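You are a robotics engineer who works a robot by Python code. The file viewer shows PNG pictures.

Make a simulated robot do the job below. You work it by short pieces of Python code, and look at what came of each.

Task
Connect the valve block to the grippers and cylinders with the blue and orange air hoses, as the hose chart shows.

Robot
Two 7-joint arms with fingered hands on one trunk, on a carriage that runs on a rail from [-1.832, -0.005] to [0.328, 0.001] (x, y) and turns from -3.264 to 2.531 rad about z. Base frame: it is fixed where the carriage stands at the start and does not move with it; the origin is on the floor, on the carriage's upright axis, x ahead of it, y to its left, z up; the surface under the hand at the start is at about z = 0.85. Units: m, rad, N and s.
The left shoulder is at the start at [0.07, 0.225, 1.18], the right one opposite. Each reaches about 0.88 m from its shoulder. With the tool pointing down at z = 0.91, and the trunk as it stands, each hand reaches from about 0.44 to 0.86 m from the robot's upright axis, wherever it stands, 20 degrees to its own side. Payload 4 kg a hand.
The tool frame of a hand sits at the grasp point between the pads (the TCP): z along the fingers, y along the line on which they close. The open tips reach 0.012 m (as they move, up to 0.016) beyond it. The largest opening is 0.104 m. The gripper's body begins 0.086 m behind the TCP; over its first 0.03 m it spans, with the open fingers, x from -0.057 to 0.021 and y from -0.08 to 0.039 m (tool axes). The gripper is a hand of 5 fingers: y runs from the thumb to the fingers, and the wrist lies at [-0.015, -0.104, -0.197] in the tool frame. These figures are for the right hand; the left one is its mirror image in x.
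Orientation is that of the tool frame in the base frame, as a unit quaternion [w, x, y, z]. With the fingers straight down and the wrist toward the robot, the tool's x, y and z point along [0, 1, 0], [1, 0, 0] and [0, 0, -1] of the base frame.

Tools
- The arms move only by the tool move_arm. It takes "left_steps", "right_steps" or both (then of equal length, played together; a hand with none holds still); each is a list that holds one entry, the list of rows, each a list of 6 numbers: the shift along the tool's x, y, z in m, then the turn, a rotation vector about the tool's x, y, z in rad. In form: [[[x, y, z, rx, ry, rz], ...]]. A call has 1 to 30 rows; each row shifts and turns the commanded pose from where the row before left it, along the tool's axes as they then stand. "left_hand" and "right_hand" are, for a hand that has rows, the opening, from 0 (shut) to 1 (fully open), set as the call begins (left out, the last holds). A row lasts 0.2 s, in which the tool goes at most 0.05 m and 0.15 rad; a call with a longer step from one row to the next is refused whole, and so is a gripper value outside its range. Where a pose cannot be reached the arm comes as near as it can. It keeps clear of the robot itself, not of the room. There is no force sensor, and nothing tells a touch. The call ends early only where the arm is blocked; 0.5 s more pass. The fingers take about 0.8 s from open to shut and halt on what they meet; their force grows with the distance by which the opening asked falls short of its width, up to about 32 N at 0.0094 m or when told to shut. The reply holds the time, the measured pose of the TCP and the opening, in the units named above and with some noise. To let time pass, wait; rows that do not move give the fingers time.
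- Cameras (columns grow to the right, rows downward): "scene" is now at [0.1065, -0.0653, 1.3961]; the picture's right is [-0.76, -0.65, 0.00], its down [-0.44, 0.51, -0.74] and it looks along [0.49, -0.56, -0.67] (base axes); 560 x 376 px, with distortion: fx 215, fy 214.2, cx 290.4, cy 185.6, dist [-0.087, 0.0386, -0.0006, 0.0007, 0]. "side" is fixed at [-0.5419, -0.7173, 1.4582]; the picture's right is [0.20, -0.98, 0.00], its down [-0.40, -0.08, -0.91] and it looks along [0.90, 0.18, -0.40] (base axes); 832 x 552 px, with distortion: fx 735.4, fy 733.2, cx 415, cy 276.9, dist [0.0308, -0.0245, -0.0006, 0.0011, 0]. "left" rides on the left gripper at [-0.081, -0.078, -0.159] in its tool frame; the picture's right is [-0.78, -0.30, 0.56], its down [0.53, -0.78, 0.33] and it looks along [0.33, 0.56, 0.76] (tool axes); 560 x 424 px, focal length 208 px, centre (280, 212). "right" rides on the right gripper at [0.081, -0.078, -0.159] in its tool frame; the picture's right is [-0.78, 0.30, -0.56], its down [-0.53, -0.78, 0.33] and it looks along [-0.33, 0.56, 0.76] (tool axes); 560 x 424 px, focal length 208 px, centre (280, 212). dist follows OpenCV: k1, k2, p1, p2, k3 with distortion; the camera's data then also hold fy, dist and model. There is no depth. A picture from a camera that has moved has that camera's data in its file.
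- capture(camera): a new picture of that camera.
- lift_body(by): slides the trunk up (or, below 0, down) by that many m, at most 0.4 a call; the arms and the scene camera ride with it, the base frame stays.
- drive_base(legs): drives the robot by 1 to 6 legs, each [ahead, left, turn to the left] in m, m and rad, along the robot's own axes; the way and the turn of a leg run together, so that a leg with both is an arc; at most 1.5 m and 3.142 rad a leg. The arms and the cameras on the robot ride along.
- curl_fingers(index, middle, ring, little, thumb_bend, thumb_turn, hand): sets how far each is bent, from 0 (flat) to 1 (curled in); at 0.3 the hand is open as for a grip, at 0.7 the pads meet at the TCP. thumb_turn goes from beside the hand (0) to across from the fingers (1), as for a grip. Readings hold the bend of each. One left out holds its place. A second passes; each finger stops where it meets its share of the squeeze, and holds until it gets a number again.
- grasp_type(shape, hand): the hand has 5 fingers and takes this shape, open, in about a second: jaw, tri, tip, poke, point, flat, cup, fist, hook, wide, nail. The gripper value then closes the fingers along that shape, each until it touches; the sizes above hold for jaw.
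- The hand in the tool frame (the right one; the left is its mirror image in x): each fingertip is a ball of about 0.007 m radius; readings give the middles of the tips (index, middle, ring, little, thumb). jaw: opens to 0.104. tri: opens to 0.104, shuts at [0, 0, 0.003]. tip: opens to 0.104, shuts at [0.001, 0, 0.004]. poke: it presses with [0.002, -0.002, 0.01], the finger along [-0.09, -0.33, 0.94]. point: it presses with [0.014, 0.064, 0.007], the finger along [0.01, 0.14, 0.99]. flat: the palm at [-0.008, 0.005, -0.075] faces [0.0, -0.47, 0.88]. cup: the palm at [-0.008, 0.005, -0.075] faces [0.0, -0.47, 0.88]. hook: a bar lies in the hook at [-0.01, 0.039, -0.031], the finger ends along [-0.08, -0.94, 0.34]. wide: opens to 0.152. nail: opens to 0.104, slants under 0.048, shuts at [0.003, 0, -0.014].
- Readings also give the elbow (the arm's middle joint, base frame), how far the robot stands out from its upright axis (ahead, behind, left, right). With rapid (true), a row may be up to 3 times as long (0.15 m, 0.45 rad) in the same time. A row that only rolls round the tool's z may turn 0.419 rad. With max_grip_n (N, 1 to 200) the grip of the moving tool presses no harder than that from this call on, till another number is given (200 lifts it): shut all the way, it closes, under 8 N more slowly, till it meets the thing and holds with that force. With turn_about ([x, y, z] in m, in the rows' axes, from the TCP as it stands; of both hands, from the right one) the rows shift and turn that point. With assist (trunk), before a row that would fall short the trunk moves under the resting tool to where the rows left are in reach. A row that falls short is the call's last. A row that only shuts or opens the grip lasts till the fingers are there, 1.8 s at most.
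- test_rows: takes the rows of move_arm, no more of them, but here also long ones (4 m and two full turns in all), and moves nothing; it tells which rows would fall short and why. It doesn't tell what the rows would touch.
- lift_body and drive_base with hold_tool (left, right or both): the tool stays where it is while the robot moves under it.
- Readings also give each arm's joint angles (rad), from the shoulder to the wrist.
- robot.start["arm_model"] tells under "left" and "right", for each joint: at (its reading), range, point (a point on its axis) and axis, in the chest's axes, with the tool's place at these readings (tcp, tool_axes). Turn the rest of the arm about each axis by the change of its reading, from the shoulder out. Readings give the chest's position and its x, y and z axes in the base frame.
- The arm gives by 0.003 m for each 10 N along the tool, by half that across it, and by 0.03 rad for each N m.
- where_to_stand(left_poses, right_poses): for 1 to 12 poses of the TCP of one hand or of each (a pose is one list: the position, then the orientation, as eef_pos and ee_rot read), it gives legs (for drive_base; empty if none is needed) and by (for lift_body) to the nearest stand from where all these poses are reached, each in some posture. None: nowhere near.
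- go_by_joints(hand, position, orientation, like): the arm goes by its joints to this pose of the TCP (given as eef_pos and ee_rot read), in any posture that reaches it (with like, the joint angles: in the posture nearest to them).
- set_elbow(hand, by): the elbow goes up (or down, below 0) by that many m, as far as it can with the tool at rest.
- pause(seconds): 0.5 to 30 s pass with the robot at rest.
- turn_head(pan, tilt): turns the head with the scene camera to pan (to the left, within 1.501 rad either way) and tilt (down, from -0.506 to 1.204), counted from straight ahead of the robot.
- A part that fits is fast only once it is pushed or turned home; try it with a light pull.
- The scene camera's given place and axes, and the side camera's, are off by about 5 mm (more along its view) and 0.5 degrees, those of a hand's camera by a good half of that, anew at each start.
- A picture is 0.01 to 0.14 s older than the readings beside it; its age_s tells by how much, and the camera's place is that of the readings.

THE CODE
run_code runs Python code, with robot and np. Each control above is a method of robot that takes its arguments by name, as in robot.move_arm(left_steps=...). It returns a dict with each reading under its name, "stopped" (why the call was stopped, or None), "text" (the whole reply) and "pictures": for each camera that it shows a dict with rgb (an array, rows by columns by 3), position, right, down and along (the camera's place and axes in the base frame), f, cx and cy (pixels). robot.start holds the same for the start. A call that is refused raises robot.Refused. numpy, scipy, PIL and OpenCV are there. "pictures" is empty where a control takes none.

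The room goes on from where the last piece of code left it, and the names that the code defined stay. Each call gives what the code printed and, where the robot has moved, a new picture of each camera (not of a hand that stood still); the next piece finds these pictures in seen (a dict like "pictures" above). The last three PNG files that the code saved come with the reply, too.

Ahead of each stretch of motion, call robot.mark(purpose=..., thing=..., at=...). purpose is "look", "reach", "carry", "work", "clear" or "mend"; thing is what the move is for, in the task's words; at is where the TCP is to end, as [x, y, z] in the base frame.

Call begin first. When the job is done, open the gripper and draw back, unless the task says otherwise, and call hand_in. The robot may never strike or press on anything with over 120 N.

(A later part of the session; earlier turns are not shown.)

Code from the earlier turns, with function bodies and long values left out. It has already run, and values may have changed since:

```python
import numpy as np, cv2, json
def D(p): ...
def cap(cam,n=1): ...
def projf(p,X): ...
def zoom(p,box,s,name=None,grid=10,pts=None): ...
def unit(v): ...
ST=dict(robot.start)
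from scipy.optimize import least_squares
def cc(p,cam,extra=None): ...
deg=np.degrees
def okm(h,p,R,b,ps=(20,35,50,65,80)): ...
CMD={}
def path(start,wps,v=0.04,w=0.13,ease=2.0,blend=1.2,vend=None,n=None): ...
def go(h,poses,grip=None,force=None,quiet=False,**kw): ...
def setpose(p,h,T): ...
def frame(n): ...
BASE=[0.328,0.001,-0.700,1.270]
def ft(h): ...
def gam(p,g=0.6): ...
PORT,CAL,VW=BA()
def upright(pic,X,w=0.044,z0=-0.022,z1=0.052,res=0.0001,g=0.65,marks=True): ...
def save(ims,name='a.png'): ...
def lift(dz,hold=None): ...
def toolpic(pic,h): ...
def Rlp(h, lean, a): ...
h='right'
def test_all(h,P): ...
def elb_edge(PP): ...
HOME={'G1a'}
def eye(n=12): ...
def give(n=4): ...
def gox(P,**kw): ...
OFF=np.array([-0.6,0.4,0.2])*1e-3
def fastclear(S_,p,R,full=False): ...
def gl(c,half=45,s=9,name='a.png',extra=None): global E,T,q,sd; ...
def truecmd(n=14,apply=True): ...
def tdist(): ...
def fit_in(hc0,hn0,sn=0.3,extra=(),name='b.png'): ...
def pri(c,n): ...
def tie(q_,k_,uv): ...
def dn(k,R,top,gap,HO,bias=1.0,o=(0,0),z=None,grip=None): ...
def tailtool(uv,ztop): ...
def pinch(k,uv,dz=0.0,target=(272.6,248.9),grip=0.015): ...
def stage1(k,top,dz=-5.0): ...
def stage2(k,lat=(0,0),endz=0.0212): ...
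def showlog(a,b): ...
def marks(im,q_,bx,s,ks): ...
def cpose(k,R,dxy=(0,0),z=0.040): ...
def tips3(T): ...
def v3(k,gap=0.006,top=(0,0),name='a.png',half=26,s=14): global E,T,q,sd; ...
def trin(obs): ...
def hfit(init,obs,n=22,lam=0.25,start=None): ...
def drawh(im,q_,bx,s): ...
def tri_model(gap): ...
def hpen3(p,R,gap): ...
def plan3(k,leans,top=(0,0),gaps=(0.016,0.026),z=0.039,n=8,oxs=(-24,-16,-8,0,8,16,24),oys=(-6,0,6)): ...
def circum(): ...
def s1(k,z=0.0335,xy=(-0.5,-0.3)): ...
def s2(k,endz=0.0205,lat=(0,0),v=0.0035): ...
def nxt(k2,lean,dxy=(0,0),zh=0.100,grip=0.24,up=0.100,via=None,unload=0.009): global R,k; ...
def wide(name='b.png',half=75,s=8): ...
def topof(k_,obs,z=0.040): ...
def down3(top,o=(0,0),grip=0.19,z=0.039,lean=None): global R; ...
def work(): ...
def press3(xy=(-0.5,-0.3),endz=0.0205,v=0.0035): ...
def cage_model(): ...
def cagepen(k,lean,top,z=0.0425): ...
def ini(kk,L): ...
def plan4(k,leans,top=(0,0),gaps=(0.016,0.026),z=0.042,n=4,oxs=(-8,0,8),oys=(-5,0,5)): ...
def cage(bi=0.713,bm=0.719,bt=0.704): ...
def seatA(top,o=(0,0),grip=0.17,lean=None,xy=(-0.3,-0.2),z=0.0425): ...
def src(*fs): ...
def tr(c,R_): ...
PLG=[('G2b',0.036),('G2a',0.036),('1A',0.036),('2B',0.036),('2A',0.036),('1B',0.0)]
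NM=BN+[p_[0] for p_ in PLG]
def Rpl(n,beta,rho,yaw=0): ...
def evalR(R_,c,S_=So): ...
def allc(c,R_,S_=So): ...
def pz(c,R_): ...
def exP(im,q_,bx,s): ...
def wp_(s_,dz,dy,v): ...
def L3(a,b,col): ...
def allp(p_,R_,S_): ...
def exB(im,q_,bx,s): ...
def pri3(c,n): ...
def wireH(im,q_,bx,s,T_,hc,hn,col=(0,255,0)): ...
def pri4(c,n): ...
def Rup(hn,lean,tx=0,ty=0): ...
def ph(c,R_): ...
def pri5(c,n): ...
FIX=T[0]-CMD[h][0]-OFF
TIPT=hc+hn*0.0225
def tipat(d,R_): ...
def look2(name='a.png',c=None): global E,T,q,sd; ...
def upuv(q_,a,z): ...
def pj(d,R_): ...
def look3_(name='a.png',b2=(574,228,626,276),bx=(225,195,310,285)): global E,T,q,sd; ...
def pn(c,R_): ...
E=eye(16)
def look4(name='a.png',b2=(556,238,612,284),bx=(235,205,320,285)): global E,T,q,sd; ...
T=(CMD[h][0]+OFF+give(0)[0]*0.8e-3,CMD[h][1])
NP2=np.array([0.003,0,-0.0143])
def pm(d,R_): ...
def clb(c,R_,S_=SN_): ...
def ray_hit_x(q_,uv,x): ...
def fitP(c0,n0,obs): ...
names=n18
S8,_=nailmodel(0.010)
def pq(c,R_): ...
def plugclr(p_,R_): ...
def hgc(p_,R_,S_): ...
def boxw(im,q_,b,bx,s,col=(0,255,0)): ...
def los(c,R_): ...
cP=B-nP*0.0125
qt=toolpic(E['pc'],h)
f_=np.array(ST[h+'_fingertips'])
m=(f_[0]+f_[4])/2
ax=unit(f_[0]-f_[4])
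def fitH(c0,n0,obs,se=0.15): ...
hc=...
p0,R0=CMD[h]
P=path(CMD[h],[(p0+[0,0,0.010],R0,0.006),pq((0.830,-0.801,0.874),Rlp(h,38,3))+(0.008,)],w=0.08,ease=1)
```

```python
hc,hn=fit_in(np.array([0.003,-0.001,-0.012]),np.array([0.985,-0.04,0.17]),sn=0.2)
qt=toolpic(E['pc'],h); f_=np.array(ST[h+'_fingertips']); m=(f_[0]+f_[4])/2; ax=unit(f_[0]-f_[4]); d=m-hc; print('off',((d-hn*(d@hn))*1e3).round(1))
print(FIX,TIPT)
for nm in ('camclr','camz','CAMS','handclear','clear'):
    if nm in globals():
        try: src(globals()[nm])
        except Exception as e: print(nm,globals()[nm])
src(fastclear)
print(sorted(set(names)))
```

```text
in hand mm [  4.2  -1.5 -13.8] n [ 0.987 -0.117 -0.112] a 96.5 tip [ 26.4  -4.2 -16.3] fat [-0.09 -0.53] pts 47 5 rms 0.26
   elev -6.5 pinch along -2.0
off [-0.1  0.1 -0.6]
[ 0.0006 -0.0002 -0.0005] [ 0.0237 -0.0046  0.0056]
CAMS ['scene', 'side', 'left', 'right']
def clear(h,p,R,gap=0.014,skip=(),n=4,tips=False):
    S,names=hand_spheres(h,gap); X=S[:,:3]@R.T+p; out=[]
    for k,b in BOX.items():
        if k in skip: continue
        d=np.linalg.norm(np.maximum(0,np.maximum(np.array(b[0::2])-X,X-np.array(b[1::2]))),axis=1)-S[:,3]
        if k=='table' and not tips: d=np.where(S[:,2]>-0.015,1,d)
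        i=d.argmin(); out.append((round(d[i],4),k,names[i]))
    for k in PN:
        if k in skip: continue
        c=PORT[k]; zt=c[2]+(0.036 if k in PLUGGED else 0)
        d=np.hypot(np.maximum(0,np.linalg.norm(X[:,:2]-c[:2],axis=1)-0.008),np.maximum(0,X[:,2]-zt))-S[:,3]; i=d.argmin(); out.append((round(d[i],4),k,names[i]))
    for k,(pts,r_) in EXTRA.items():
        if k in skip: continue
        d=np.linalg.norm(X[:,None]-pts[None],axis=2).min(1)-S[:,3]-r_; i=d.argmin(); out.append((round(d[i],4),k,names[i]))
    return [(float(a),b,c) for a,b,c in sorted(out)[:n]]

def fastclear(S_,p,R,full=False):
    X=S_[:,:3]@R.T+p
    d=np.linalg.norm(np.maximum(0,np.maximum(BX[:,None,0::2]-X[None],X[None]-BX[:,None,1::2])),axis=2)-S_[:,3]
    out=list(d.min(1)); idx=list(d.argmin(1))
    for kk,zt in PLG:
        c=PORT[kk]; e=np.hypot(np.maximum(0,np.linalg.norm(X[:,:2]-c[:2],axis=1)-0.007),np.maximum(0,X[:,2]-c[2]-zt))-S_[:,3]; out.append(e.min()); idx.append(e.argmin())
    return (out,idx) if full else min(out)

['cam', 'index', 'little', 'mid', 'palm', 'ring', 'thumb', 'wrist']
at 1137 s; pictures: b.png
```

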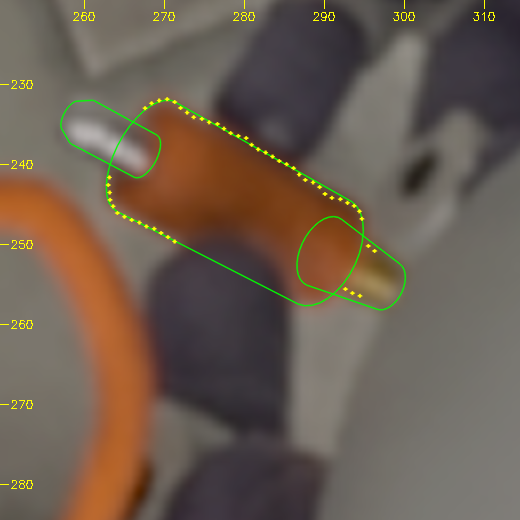

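```python
sd=cc(cap('side',60),'side',VW['side'])
b2=(582,234,618,258); ims=[]
h1=fitH(np.array([0.003,-0.001,-0.012]),np.array([0.985,-0.04,0.174]),[(0.0222,(258,234.8),0.7),(0.0125,(266.8,239),0.5),(-0.0125,(290.6,252.2),0.5),(-0.0175,(296,254.3),1.0)],se=0.01)
for c_,n_ in ((hc,hn),h1):
    im=zoom(gam(sd,.6),b2,24,grid=5); wireH(im,sd,b2,24,T,c_,n_); ims.append(im)
save(ims,'a.png')
bx=(250,222,308,266); ims=[]
for c_,n_ in ((hc,hn),h1):
    im=zoom(gam(qt,.55),bx,15,grid=5); wireH(im,qt,bx,15,(np.zeros(3),np.eye(3)),c_,n_); ims.append(im)
save(ims,'b.png')
```

```text
[-2.5 -1.3 -0.7  0.5  2.1  0.8  0.5  0.9 -0.9 -0.5] [  2.8  -1.  -11.5] [0.985 0.017 0.169] along -1.0 off [ 0.4 -0.2 -2.5]
at 1137 s; pictures: a.png, b.png
```

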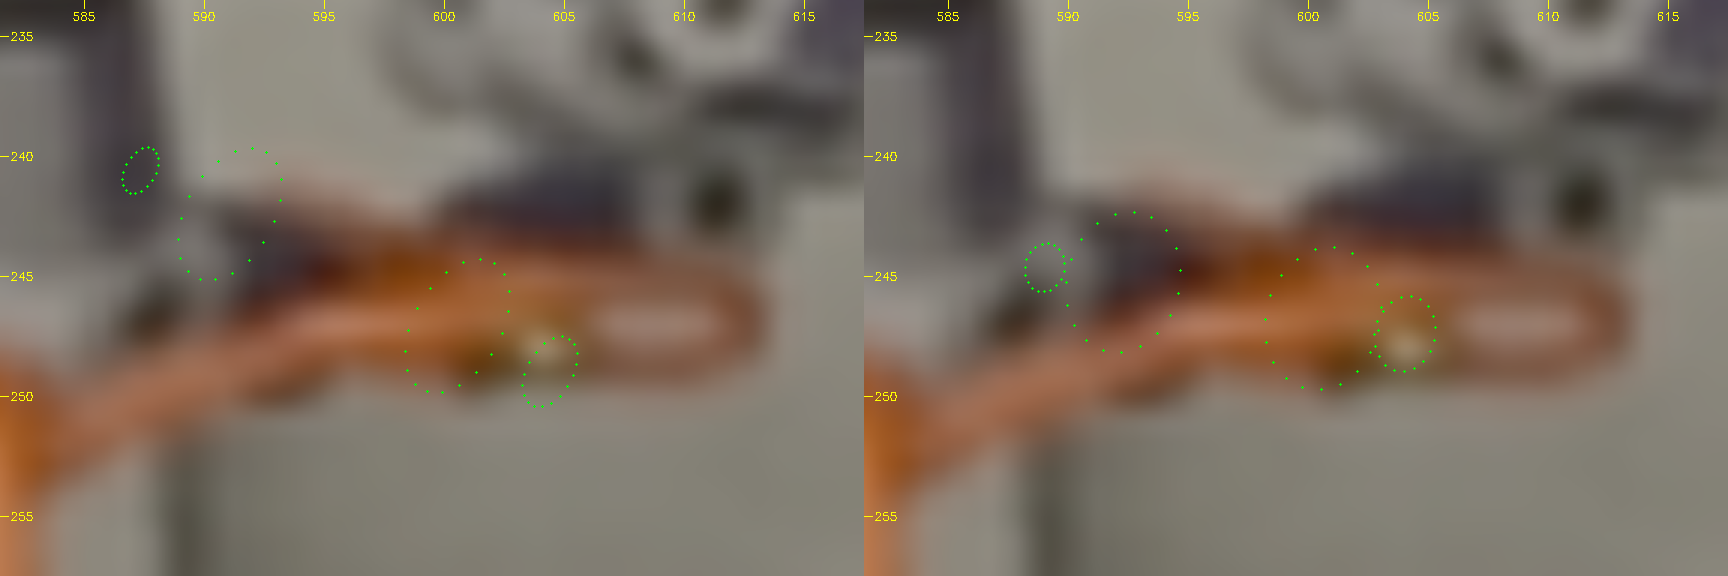

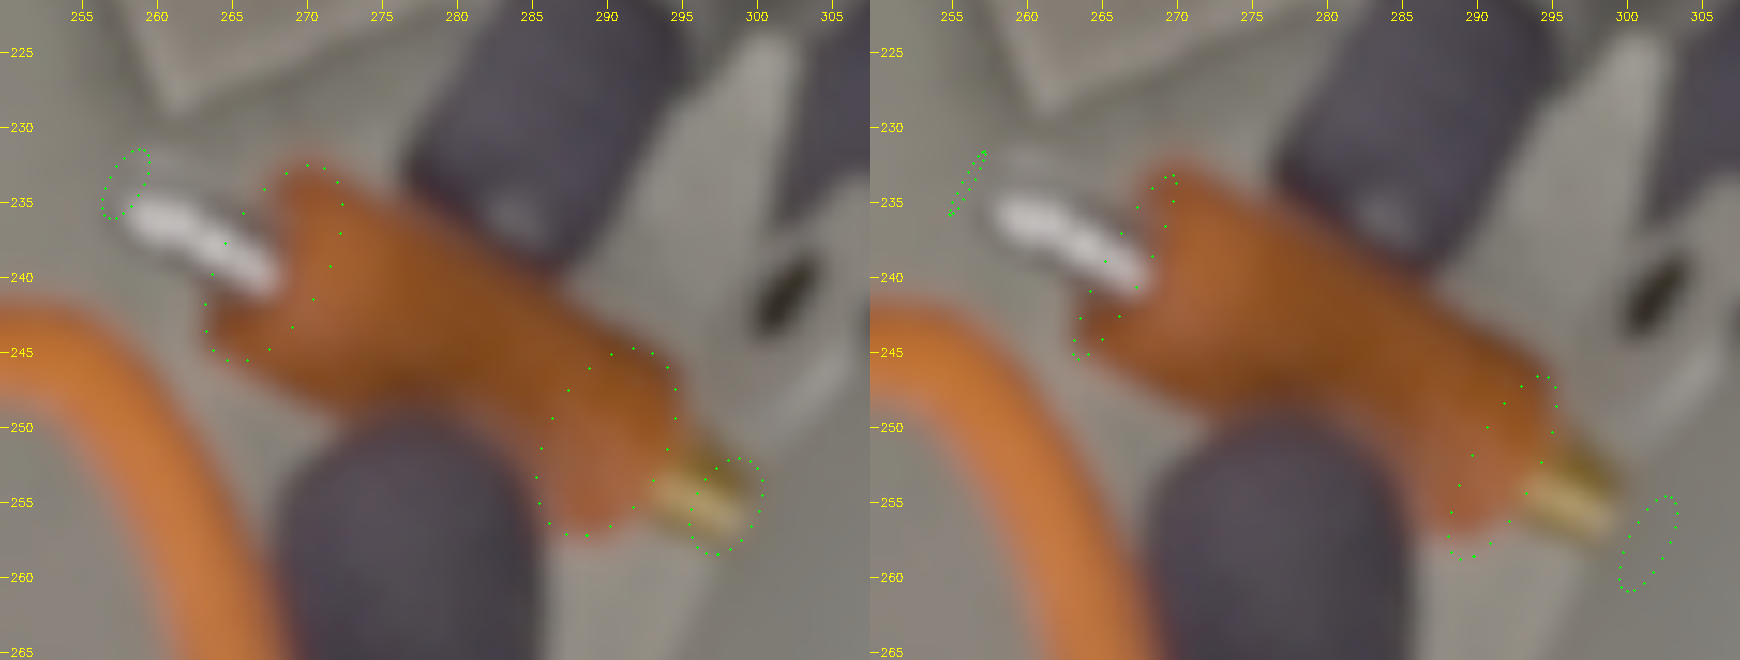

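```python
hn=unit(np.array([0.998,-0.06,0.01])); hc=np.array([0.0036,-0.0013,-0.0128])
def cl5(p_,R_,S_=S8):
    out,idx=fastclear(S_,p_+OFF,R_,True); r=sorted([(round(float(out[i])*1e3,1),NM[i],names[idx[i]]) for i in range(len(out))]); return r[:4]
for L in (68,72,76,80):
  for tx,ty in ((0,0),(4,0),(6,0),(4,3),(4,-3)):
    R_=Rup(hn,L,tx,ty); n_=R_@hn; c_=PORT['1B']+[0,0,-0.005]-n_*0.0225
    p_=ph(c_,R_); print(L,tx,ty,n_.round(2),'pitch',deg(np.arccos(-R_[2,2])).round(1),cl5(*p_),okm(h,*p_,BASE))
```

```text
68 0 0 [ 0.  0. -1.] pitch 89.4 [(-16.1, 'table', 'cam'), (-0.3, '1A', 'thumb'), (6.2, '2A', 'thumb'), (7.4, '2B', 'thumb')] 5
68 4 0 [ 0.03  0.06 -1.  ] pitch 85.4 [(-5.0, 'table', 'cam'), (-0.7, '1A', 'thumb'), (5.7, '2A', 'thumb'), (5.9, '2B', 'thumb')] 5
68 6 0 [ 0.04  0.1  -0.99] pitch 83.4 [(-0.8, '1A', 'thumb'), (0.7, 'table', 'cam'), (5.2, '2B', 'thumb'), (5.3, '2A', 'thumb')] 5
68 4 3 [ 0.07  0.04 -1.  ] pitch 85.4 [(-9.0, 'table', 'cam'), (0.5, '1A', 'thumb'), (4.6, '2A', 'thumb'), (5.5, '2B', 'thumb')] 5
68 4 -3 [-0.02  0.08 -1.  ] pitch 85.4 [(-2.0, '1A', 'thumb'), (-0.7, 'table', 'cam'), (6.5, '2B', 'thumb'), (6.9, '2A', 'thumb')] 5
72 0 0 [ 0.  0. -1.] pitch 89.4 [(-16.1, 'table', 'cam'), (2.6, '1A', 'thumb'), (2.8, '2A', 'thumb'), (5.5, '2B', 'thumb')] 5
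72 4 0 [ 0.02  0.07 -1.  ] pitch 85.4 [(-5.0, 'table', 'cam'), (2.3, '1A', 'thumb'), (2.3, '2A', 'thumb'), (4.1, '2B', 'thumb')] 5
72 6 0 [ 0.03  0.1  -0.99] pitch 83.4 [(0.7, 'table', 'cam'), (2.0, '2A', 'thumb'), (2.3, '1A', 'thumb'), (3.4, '2B', 'thumb')] 5
72 4 3 [ 0.07  0.05 -1.  ] pitch 85.4 [(-9.0, 'table', 'cam'), (1.2, '2A', 'thumb'), (3.5, '2B', 'thumb'), (3.6, '1A', 'thumb')] 5
72 4 -3 [-0.03  0.08 -1.  ] pitch 85.4 [(-0.7, 'table', 'cam'), (1.0, '1A', 'thumb'), (3.5, '2A', 'thumb'), (4.8, '2B', 'thumb')] 5
76 0 0 [ 0.  0. -1.] pitch 89.4 [(-16.1, 'table', 'cam'), (-0.6, '2A', 'thumb'), (1.9, '1A', 'mid'), (3.7, '2B', 'thumb')] 5
76 4 0 [ 0.02  0.07 -1.  ] pitch 85.4 [(-5.0, 'table', 'cam'), (-0.8, '2A', 'thumb'), (2.4, '2B', 'thumb'), (4.2, '1A', 'mid')] 5
76 6 0 [ 0.03  0.1  -0.99] pitch 83.4 [(-0.9, '2A', 'thumb'), (0.7, 'table', 'cam'), (1.8, '2B', 'thumb'), (5.4, '1A', 'mid')] 5
76 4 3 [ 0.07  0.05 -1.  ] pitch 85.4 [(-9.0, 'table', 'cam'), (-2.0, '2A', 'thumb'), (1.7, '2B', 'thumb'), (3.4, '1A', 'mid')] 5
76 4 -3 [-0.03  0.08 -1.  ] pitch 85.4 [(-0.7, 'table', 'cam'), (0.5, '2A', 'thumb'), (3.3, '2B', 'thumb'), (4.2, '1A', 'thumb')] 5
80 0 0 [ 0.  0. -1.] pitch 89.4 [(-16.1, 'table', 'cam'), (-3.6, '2A', 'thumb'), (1.1, '1A', 'mid'), (2.0, '2B', 'thumb')] 5
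80 4 0 [ 0.01  0.07 -1.  ] pitch 85.4 [(-5.0, 'table', 'cam'), (-3.4, '2A', 'thumb'), (0.9, '2B', 'thumb'), (3.5, '1A', 'mid')] 5
80 6 0 [ 0.02  0.1  -0.99] pitch 83.4 [(-3.3, '2A', 'thumb'), (0.4, '2B', 'thumb'), (0.7, 'table', 'cam'), (4.8, '1A', 'mid')] 5
80 4 3 [ 0.06  0.06 -1.  ] pitch 85.4 [(-9.0, 'table', 'cam'), (-4.7, '2A', 'thumb'), (0.0, '2B', 'thumb'), (3.1, '1A', 'mid')] 5
80 4 -3 [-0.04  0.08 -1.  ] pitch 85.4 [(-2.1, '2A', 'thumb'), (-0.7, 'table', 'cam'), (1.9, '2B', 'thumb'), (4.2, '1A', 'mid')] 5
at 1137 s; pictures: none, as the robot has not moved
```

```python
print([ (S8[i]*1e3).round(1).tolist() for i in range(len(S8)) if names[i] in ('cam','wrist')])
Rv=Rup(hn,72,6,-1)
def tipc(d,R_): return ph(PORT['1B']+np.array(d)*1e-3-(R_@hn)*0.0225,R_)
W=[pq((0.818,-0.792,0.962),Rlp(h,46,18))+(0.015,),pq((0.785,-0.776,0.990),Rlp(h,62,52))+(0.02,),tipc((1,0,40),Rv)+(0.015,)]
P=path(CMD[h],W,w=0.11,ease=1.5)
for p_,R_ in P: print((p_+R_@NP2+OFF).round(3),cl5(p_,R_)[:2],plugclr(p_,R_),hgc(p_,R_,S8))
print(test_all(h,P)[:100], elb_edge(P), elb_edge([tipc((0,0,z_),Rv) for z_ in (40,20,0,-8)]))
```

```text
[[-15.0, -62.0, -141.0, 40.0], [-15.0, -72.5, -155.0, 42.0], [-15.0, -83.0, -169.0, 44.0], [-15.0, -93.5, -183.0, 46.0], [-15.0, -104.0, -197.0, 48.0], [85.6, -86.0, -170.0, 19.0], [75.0, -86.0, -170.0, 8.0], [61.2, -85.8, -170.5, 8.0], [47.5, -85.5, -171.0, 8.0], [33.8, -85.2, -171.5, 8.0], [20.0, -85.0, -172.0, 8.0]]
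[ 0.828 -0.8    0.938] [(7.6, 'chart', 'little'), (20.8, 'leg', 'index')] (21.0, 'G2b') (np.float64(5.7), 'thumb')
[ 0.824 -0.797  0.946] [(12.1, 'chart', 'little'), (26.5, 'leg', 'index')] (17.9, 'G2b') (np.float64(6.8), 'thumb')
[ 0.82  -0.794  0.955] [(17.1, 'chart', 'little'), (31.8, 'G2b', 'thumb')] (15.8, 'G2b') (np.float64(10.2), 'thumb')
[ 0.816 -0.791  0.963] [(22.7, 'chart', 'little'), (34.9, 'G2b', 'thumb')] (16.0, 'G2b') (np.float64(15.9), 'thumb')
[ 0.811 -0.788  0.968] [(28.9, 'chart', 'little'), (37.7, 'G2b', 'index')] (18.9, 'G2b') (np.float64(20.6), 'thumb')
[ 0.805 -0.785  0.972] [(35.5, 'chart', 'little'), (38.4, 'G2b', 'index')] (23.6, 'G2b') (np.float64(24.9), 'thumb')
[ 0.8   -0.783  0.977] [(38.9, 'G2b', 'index'), (42.4, '1A', 'thumb')] (29.5, 'G2b') (np.float64(26.1), 'index')
[ 0.795 -0.78   0.981] [(39.6, 'G2b', 'index'), (42.0, '1A', 'thumb')] (36.2, 'G2b') (np.float64(23.8), 'index')
[ 0.789 -0.778  0.986] [(40.7, 'G2b', 'index'), (42.7, '1A', 'thumb')] (43.3, 'G2b') (np.float64(21.8), 'index')
[ 0.784 -0.775  0.988] [(40.5, 'G2b', 'index'), (42.4, '2B', 'thumb')] (49.1, '1A') (np.float64(19.1), 'index')
[ 0.779 -0.773  0.988] [(37.9, 'G2b', 'index'), (38.6, '2B', 'thumb')] (45.7, '1A') (np.float64(15.3), 'index')
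[ 0.775 -0.771  0.986] [(34.4, '2B', 'thumb'), (35.3, 'G2b', 'index')] (43.0, '1A') (np.float64(12.5), 'index')
[ 0.77  -0.769  0.985] [(30.6, '2B', 'thumb'), (32.4, '1A', 'thumb')] (41.2, '1A') (np.float64(10.9), 'index')
[ 0.766 -0.768  0.984] [(27.0, '2B', 'thumb'), (29.1, '1A', 'thumb')] (39.8, '1B') (np.float64(11.2), 'index')
[ 0.762 -0.766  0.983] [(24.0, '2B', 'thumb'), (25.3, '1A', 'thumb')] (36.3, '2B') (np.float64(12.7), 'index')
[ 0.76  -0.766  0.982] [(23.0, '2B', 'thumb'), (24.1, '1A', 'thumb')] (34.6, '2B') (np.float64(13.5), 'index')
every row is in reach
right fingertips at the last pose, as now bent (base frame): [[0.771, -0.771,  0.09761032570130634 0.0956066625852009
at 1137 s; pictures: scene, side
```

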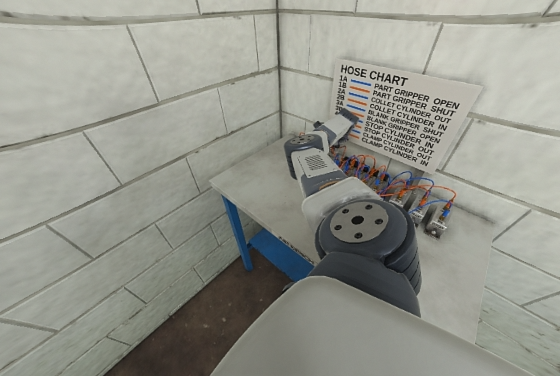

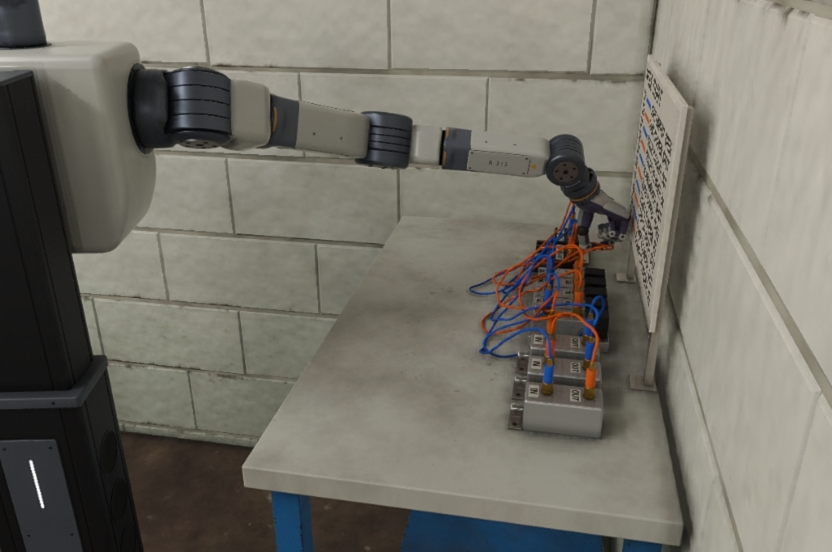

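```python
gox(P); print(tdist()); ft(h)
look2()
hc,hn=fit_in(hc,hn,sn=0.2)
```

```text
t=1140.4 right at [ 0.7561 -0.7799  0.9837] meas-cmd [0.0451 0.0373 0.141 ] [-0.14  0.12  0.28] fk-cmd [-0.1  0.5 -0.3] gap 0.0078 q [0.422, 0.244, 1.386, 1.517, -0.37, -0.311, -1.484] elbow [0.6064, -0.268, 0.9544] chest z 1.2511
24.1
 tips idx [  3.   10.4 -13.3] mid [ -7.9  -2.6 -53.7] thumb [  3.4 -13.7 -14.3] bend [0.74, 0.97, 0.99, 1.0, 0.5, 1.0]
 in hand mm [  6.8  -1.9 -12.1] n [ 0.977 -0.026  0.21 ] a 77.9 tip [28.8 -2.4 -7.3] fat [-0.92  0.14] pts 22 2 rms 0.18
   elev 12.1 pinch along -3.9
at 1140 s; pictures: scene, right, side, a.png, b.png
```

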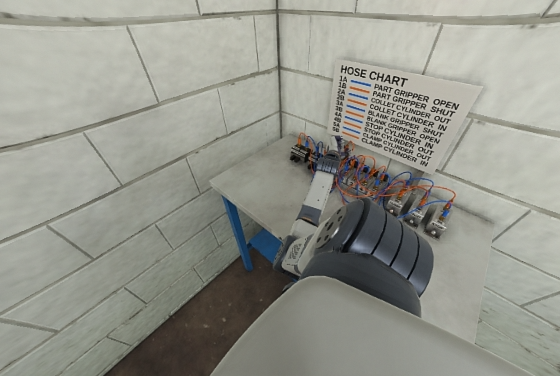

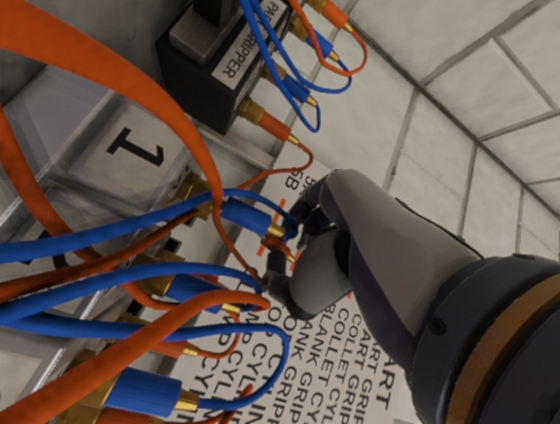

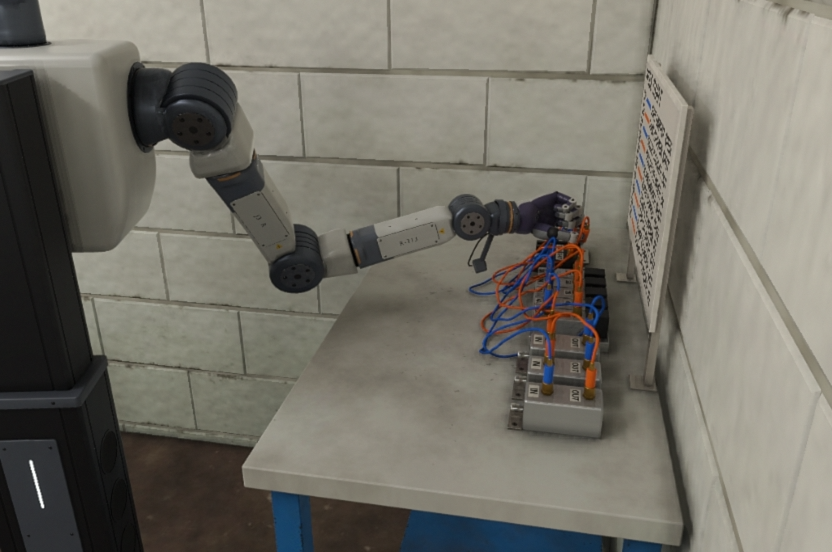

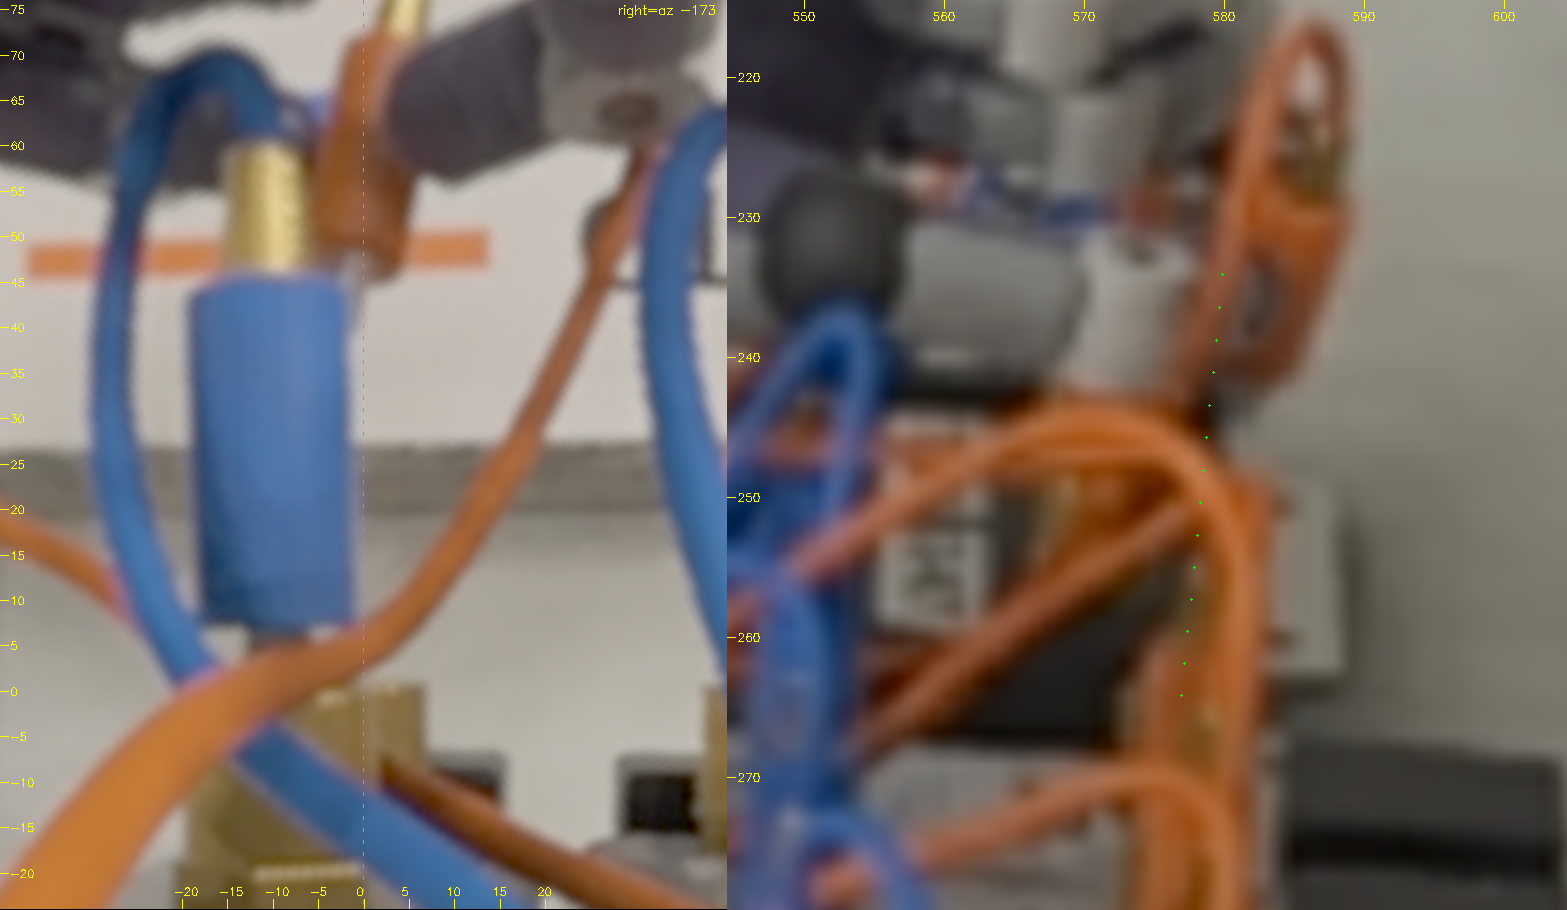

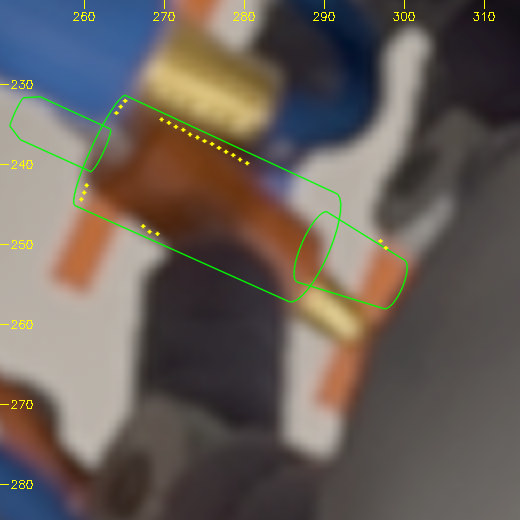

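```python
E=eye(24); T=(CMD[h][0]+OFF+give(0)[0]*0.6e-3,CMD[h][1]); q=cc(setpose(E['pc'],h,T),h); print(q['position'])
ims=[upright(q,PORT[kk],w=0.036,z0=-0.022,z1=0.042,res=0.00011,g=0.5) for kk in ('1A','2A','3A','2B','G2b','G2a')]
save(ims,'a.png')
save([zoom(gam(q,.55),(120,80,340,424),4,grid=20)],'b.png')
```

```text
[ 0.7367 -0.6009  0.9225]
at 1140 s; pictures: a.png, b.png
```

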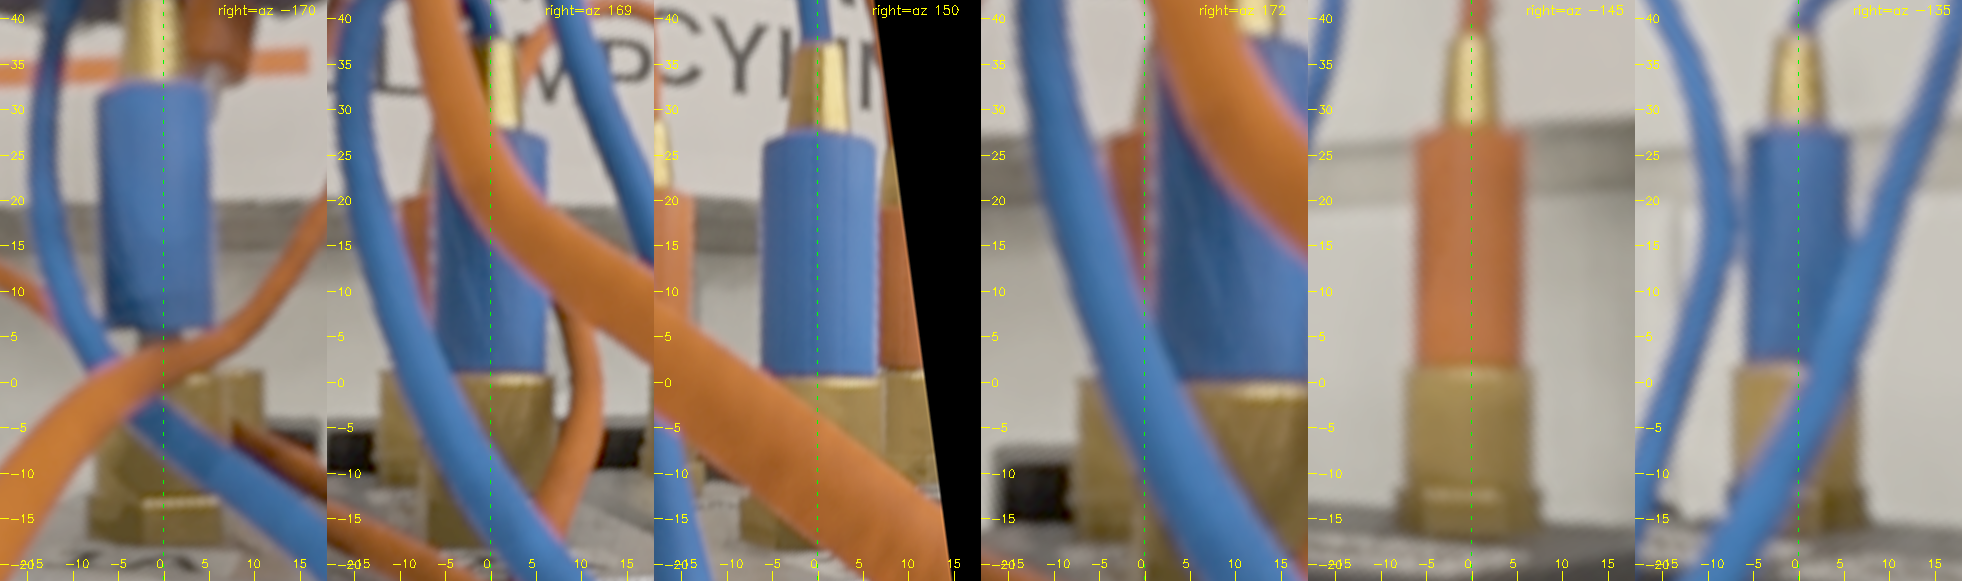

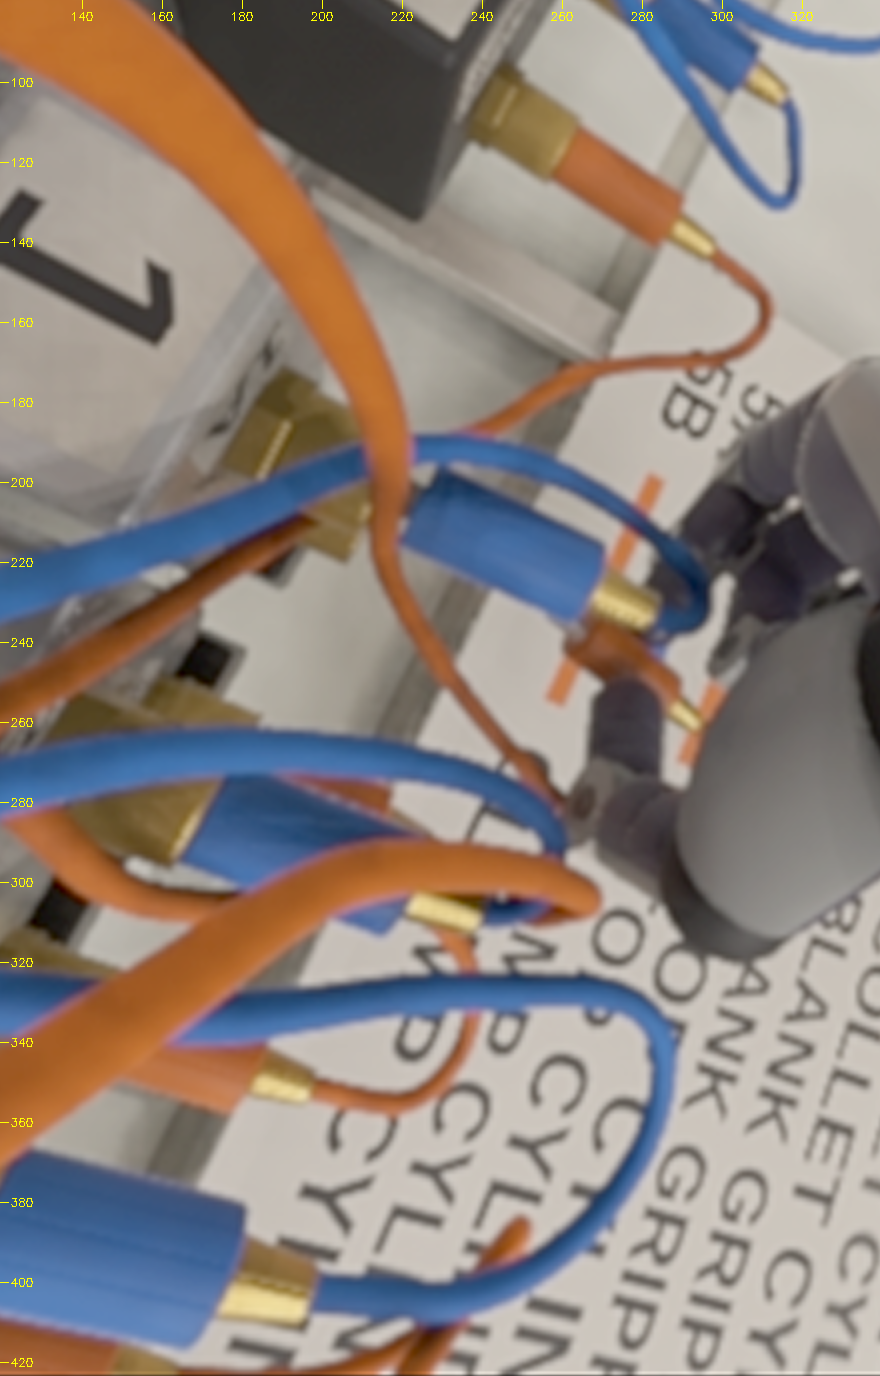

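```python
print(HOME, PLG)
try: HOME.remove('1A')
except Exception as e: print(e)
sd=cc(cap('side',60),'side',VW['side']); qt=toolpic(E['pc'],h)
hc=np.array([0.0040,-0.0016,-0.0125]); hn=unit(np.array([0.99,0.07,-0.01]))
def shw(b2=(570,212,600,250),bx=(250,222,308,272),name='a.png'):
    i1=zoom(gam(qt,.5),bx,17,grid=5); wireH(i1,qt,bx,17,(np.zeros(3),np.eye(3)),hc,hn)
    i2=zoom(gam(sd,.6),b2,22,grid=5); i3=i2.copy(); wireH(i2,sd,b2,22,T,hc,hn); save([i1,i2],name)
shw()
```

```text
{'C2o', 'C3o', 'C3i', '5B', '4B', 'C1i', 'C2i', '5A', 'G1b', '2A', 'C1o', '4A', 'G2b', '3B', 'G1a', 'G2a', '1A', '2B', '3A'} [('G2b', 0.036), ('G2a', 0.036), ('1A', 0.036), ('2B', 0.036), ('2A', 0.036), ('1B', 0.0)]
at 1140 s; pictures: a.png
```

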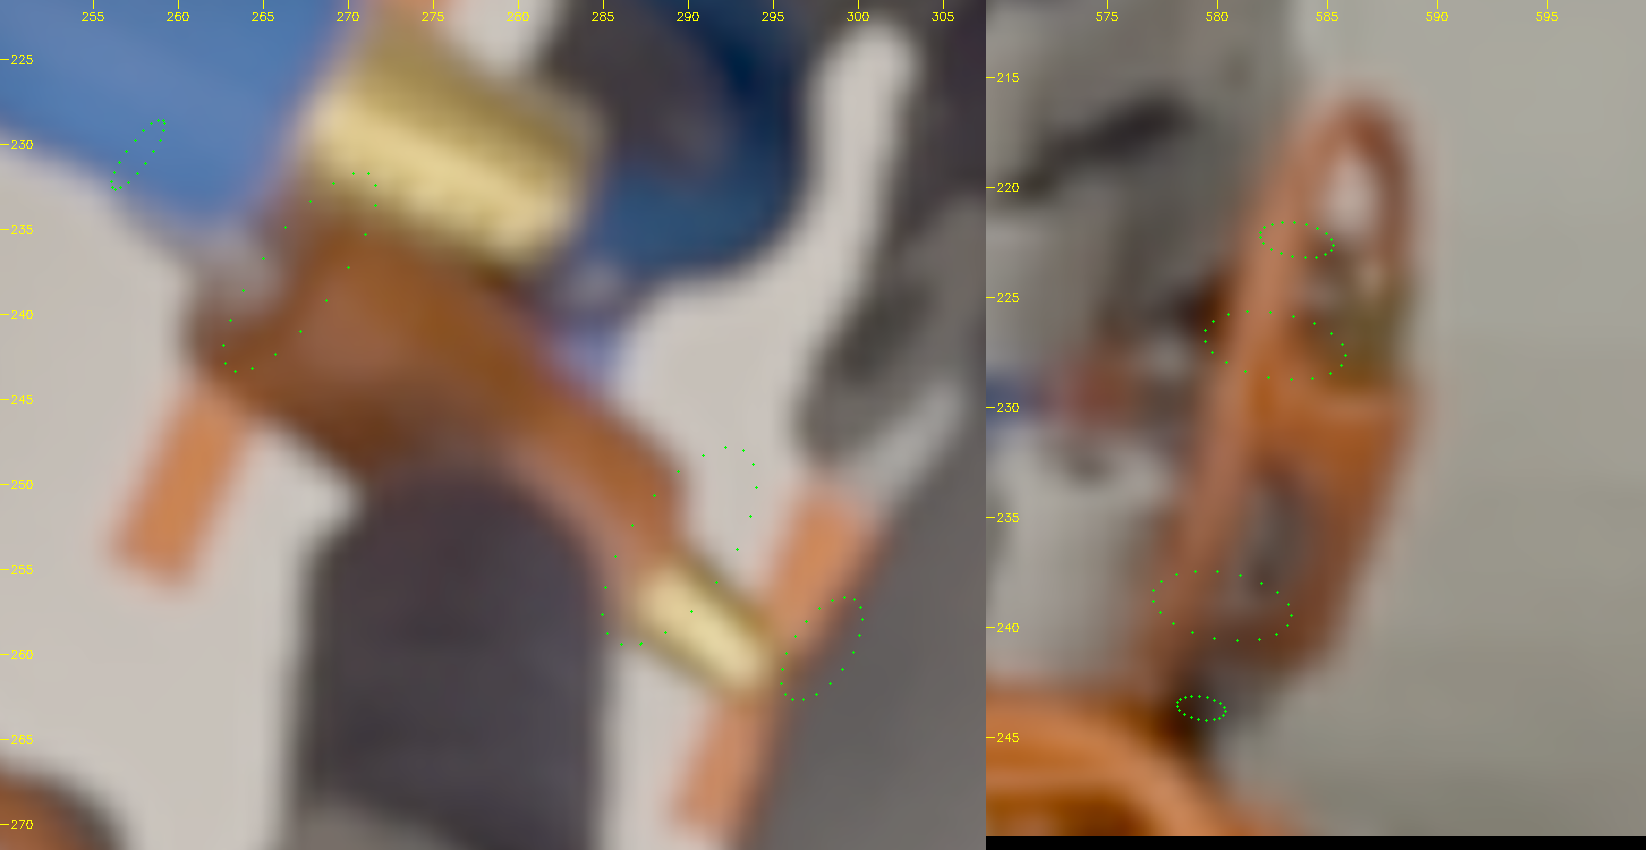

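```python
f_=np.array(ST[h+'_fingertips']); m=(f_[0]+f_[4])/2; ax=unit(f_[0]-f_[4])
print('tips in side',projf(sd,f_[[0,4]]@T[1].T+T[0]).round(1),'port',projf(sd,PORT['1B']))
def fit2(c0,n0,oh,os_,soff=1.5):
    a_,b_=frame(n0)
    def un(x): return c0+x[:3]*1e-3,unit(n0+a_*x[3]*.05+b_*x[4]*.05)
    def res(x):
        c_,n_=un(x); d=m-c_; d=d-n_*(d@n_)
        return np.concatenate([(projf(qt,c_+n_*s_)[0]-np.array(uv))/sg for s_,uv,sg in oh]+[(projf(sd,T[0]+T[1]@(c_+n_*s_))[0]+x[5:7]-np.array(uv))/np.array(sg) for s_,uv,sg in os_]+[[(d@ax)/0.0005],x[5:7]/soff])
    s_=least_squares(res,np.zeros(7)); c_,n_=un(s_.x); d=m-c_; al=d@n_; print(s_.fun.round(1),'\n hc',(c_*1e3).round(1),n_.round(3),'along',round(al*1e3,1),'off',((d-n_*al)*1e3).round(1),'side off',s_.x[5:].round(1),'world n',(T[1]@n_).round(3)); return c_,n_
hc,hn=fit2(hc,hn,[(0.0125,(265,238.3),0.7),(-0.0125,(285.5,254.2),0.8),(-0.0175,(290,258),0.6),(-0.0225,(294,261.5),0.8)],[(0.0125,(582,240.3),(0.4,0.8)),(-0.0125,(585.7,229.3),(0.4,0.8)),(-0.0225,(587.3,224),(0.4,0.8))])
shw()
```

```text
tips in side [[583.2 230.3]
 [578.4 234.9]] port [[576.951  264.1105]]
[ 0.4  0.1  0.5  0.7 -0.4 -0.2 -0.6 -0.7  0.4 -0.  -0.  -0.5 -0.4  0.3  0.1  0.4  0.5] 
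 hc [ 4.1 -1.9 -8.7] [ 0.993  0.074 -0.097] along -0.4 off [-0.5  0.3 -5.1] side off [0.6 0.8] world n [ 0.175  0.163 -0.971]
at 1140 s; pictures: a.png
```

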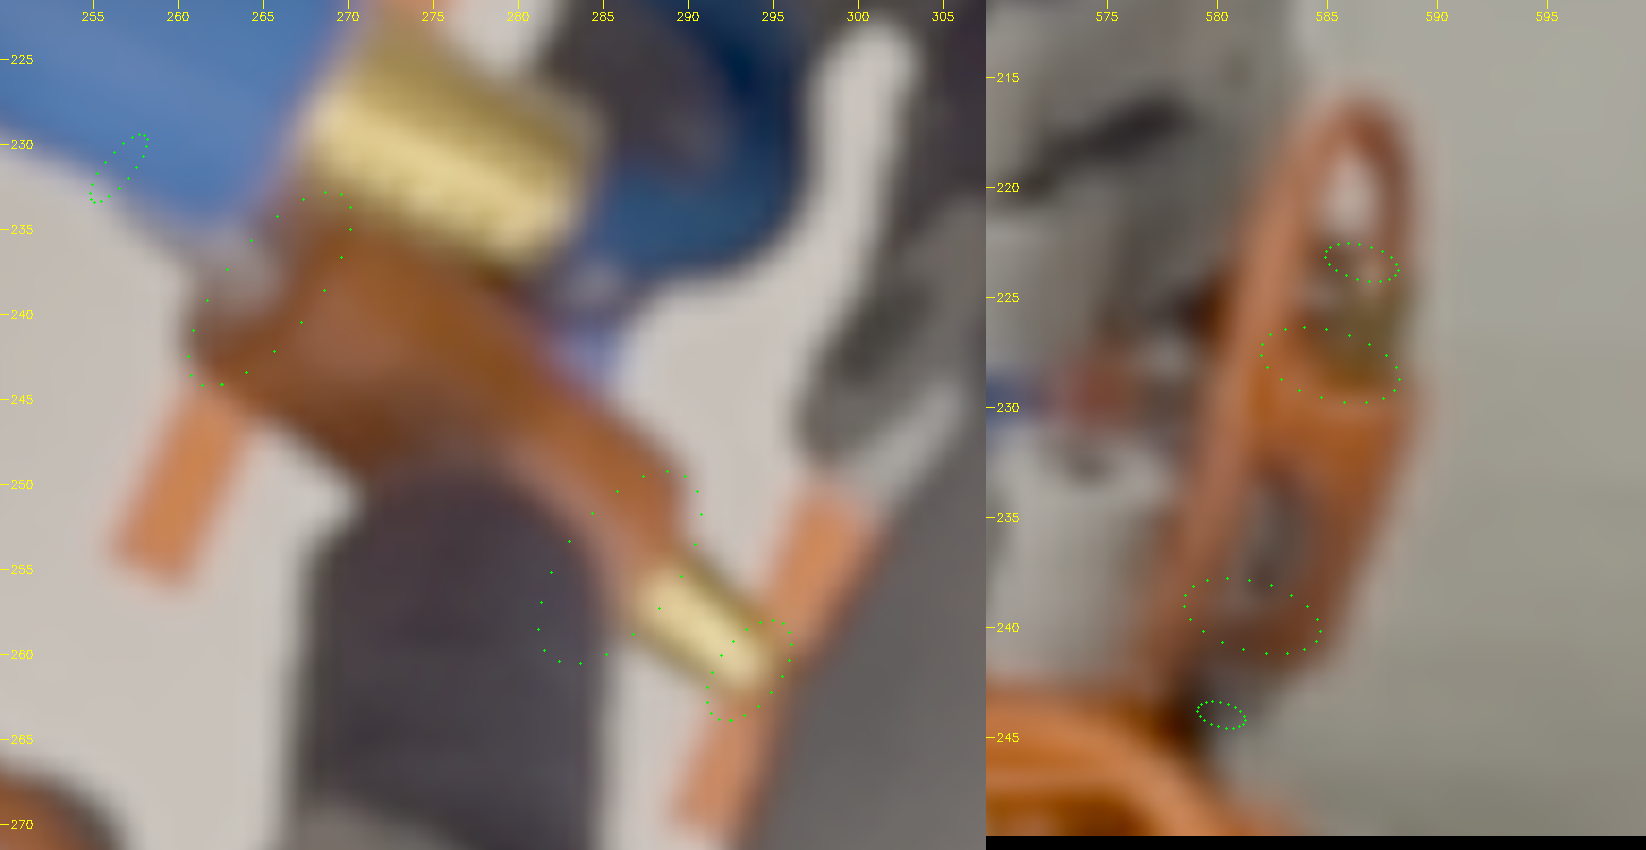

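```python
b2=(460,228,505,282); im=zoom(gam(sd,.6),b2,18,grid=5)
cs=T[0]+T[1]@np.array([0.0856,-0.086,-0.170]); print(cs); t_=np.linspace(0,6.28,40)
v_=unit(cs-sd['position']); a_,b_=frame(v_)
for a,b in projf(sd,cs+0.019*(np.cos(t_)[:,None]*a_+np.sin(t_)[:,None]*b_)): cv2.circle(im,(int((a-b2[0]+.5)*18),int((b-b2[1]+.5)*18)),1,(0,255,0),-1)
save([im],'a.png')
PLG[2]=('1A',0.042)
for L in (72,74,76):
  for tx,ty in ((4,0),(6,0),(8,0),(6,-3),(8,3),(10,3)):
    R_=Rup(hn,L,tx,ty); p_=tipc((0,0,-5),R_); print(L,tx,ty,(R_@hn).round(2),'pitch',deg(np.arccos(-R_[2,2])).round(1),cl5(*p_),okm(h,*p_,BASE))
```

```text
[ 0.7329 -0.5839  0.9145]
72 4 0 [ 0.02  0.07 -1.  ] pitch 91.5 [(-10.2, 'table', 'cam'), (-0.8, '1A', 'ring'), (4.9, '2A', 'thumb'), (8.4, '2B', 'thumb')] 5
72 6 0 [ 0.03  0.1  -0.99] pitch 89.5 [(-4.7, 'table', 'cam'), (0.6, '1A', 'ring'), (4.5, '2A', 'thumb'), (7.5, '2B', 'thumb')] 5
72 8 0 [ 0.04  0.13 -0.99] pitch 87.5 [(0.9, 'table', 'cam'), (1.6, '1A', 'thumb'), (4.1, '2A', 'thumb'), (6.7, '2B', 'thumb')] 5
72 6 -3 [-0.02  0.12 -0.99] pitch 89.5 [(0.1, 'table', 'cam'), (0.6, '1A', 'thumb'), (5.7, '2A', 'thumb'), (8.3, '2B', 'thumb')] 5
72 8 3 [ 0.09  0.12 -0.99] pitch 87.5 [(-3.6, 'table', 'cam'), (0.8, '1A', 'ring'), (3.0, '2A', 'thumb'), (6.1, '2B', 'thumb')] 5
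72 10 3 [ 0.1   0.15 -0.98] pitch 85.5 [(2.1, 'table', 'cam'), (2.6, '1A', 'ring'), (2.7, '2A', 'thumb'), (5.3, '2B', 'thumb')] 5
74 4 0 [ 0.02  0.07 -1.  ] pitch 91.5 [(-10.2, 'table', 'cam'), (-1.8, '1A', 'ring'), (3.0, '2A', 'thumb'), (7.4, '2B', 'thumb')] 5
74 6 0 [ 0.03  0.1  -0.99] pitch 89.5 [(-4.7, 'table', 'cam'), (-0.2, '1A', 'ring'), (2.7, '2A', 'thumb'), (6.6, '2B', 'thumb')] 5
74 8 0 [ 0.04  0.13 -0.99] pitch 87.5 [(0.9, 'table', 'cam'), (1.6, '1A', 'ring'), (2.4, '2A', 'thumb'), (5.8, '2B', 'thumb')] 5
74 6 -3 [-0.02  0.11 -0.99] pitch 89.5 [(0.1, 'table', 'cam'), (1.5, '1A', 'ring'), (3.9, '2A', 'thumb'), (7.4, '2B', 'thumb')] 5
74 8 3 [ 0.09  0.12 -0.99] pitch 87.5 [(-3.6, 'table', 'cam'), (0.3, '1A', 'ring'), (1.2, '2A', 'thumb'), (5.1, '2B', 'thumb')] 5
74 10 3 [ 0.1   0.15 -0.98] pitch 85.5 [(0.9, '2A', 'thumb'), (2.1, 'table', 'cam'), (2.2, '1A', 'ring'), (4.3, '2B', 'thumb')] 5
76 4 0 [ 0.02  0.07 -1.  ] pitch 91.5 [(-10.2, 'table', 'cam'), (-2.6, '1A', 'ring'), (1.2, '2A', 'thumb'), (6.5, '2B', 'thumb')] 5
76 6 0 [ 0.03  0.1  -0.99] pitch 89.5 [(-4.7, 'table', 'cam'), (-0.8, '1A', 'ring'), (0.9, '2A', 'thumb'), (5.7, '2B', 'thumb')] 5
76 8 0 [ 0.03  0.14 -0.99] pitch 87.5 [(0.7, '2A', 'thumb'), (0.9, 'table', 'cam'), (1.0, '1A', 'ring'), (4.9, '2B', 'thumb')] 5
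76 6 -3 [-0.03  0.11 -0.99] pitch 89.5 [(0.1, 'table', 'cam'), (0.6, '1A', 'ring'), (2.2, '2A', 'thumb'), (6.6, '2B', 'thumb')] 5
76 8 3 [ 0.08  0.12 -0.99] pitch 87.5 [(-3.6, 'table', 'cam'), (-0.5, '2A', 'thumb'), (-0.0, '1A', 'ring'), (4.2, '2B', 'thumb')] 5
76 10 3 [ 0.09  0.16 -0.98] pitch 85.5 [(-0.7, '2A', 'thumb'), (1.9, '1A', 'ring'), (2.1, 'table', 'cam'), (3.4, '2B', 'thumb')] 5
at 1140 s; pictures: a.png
```

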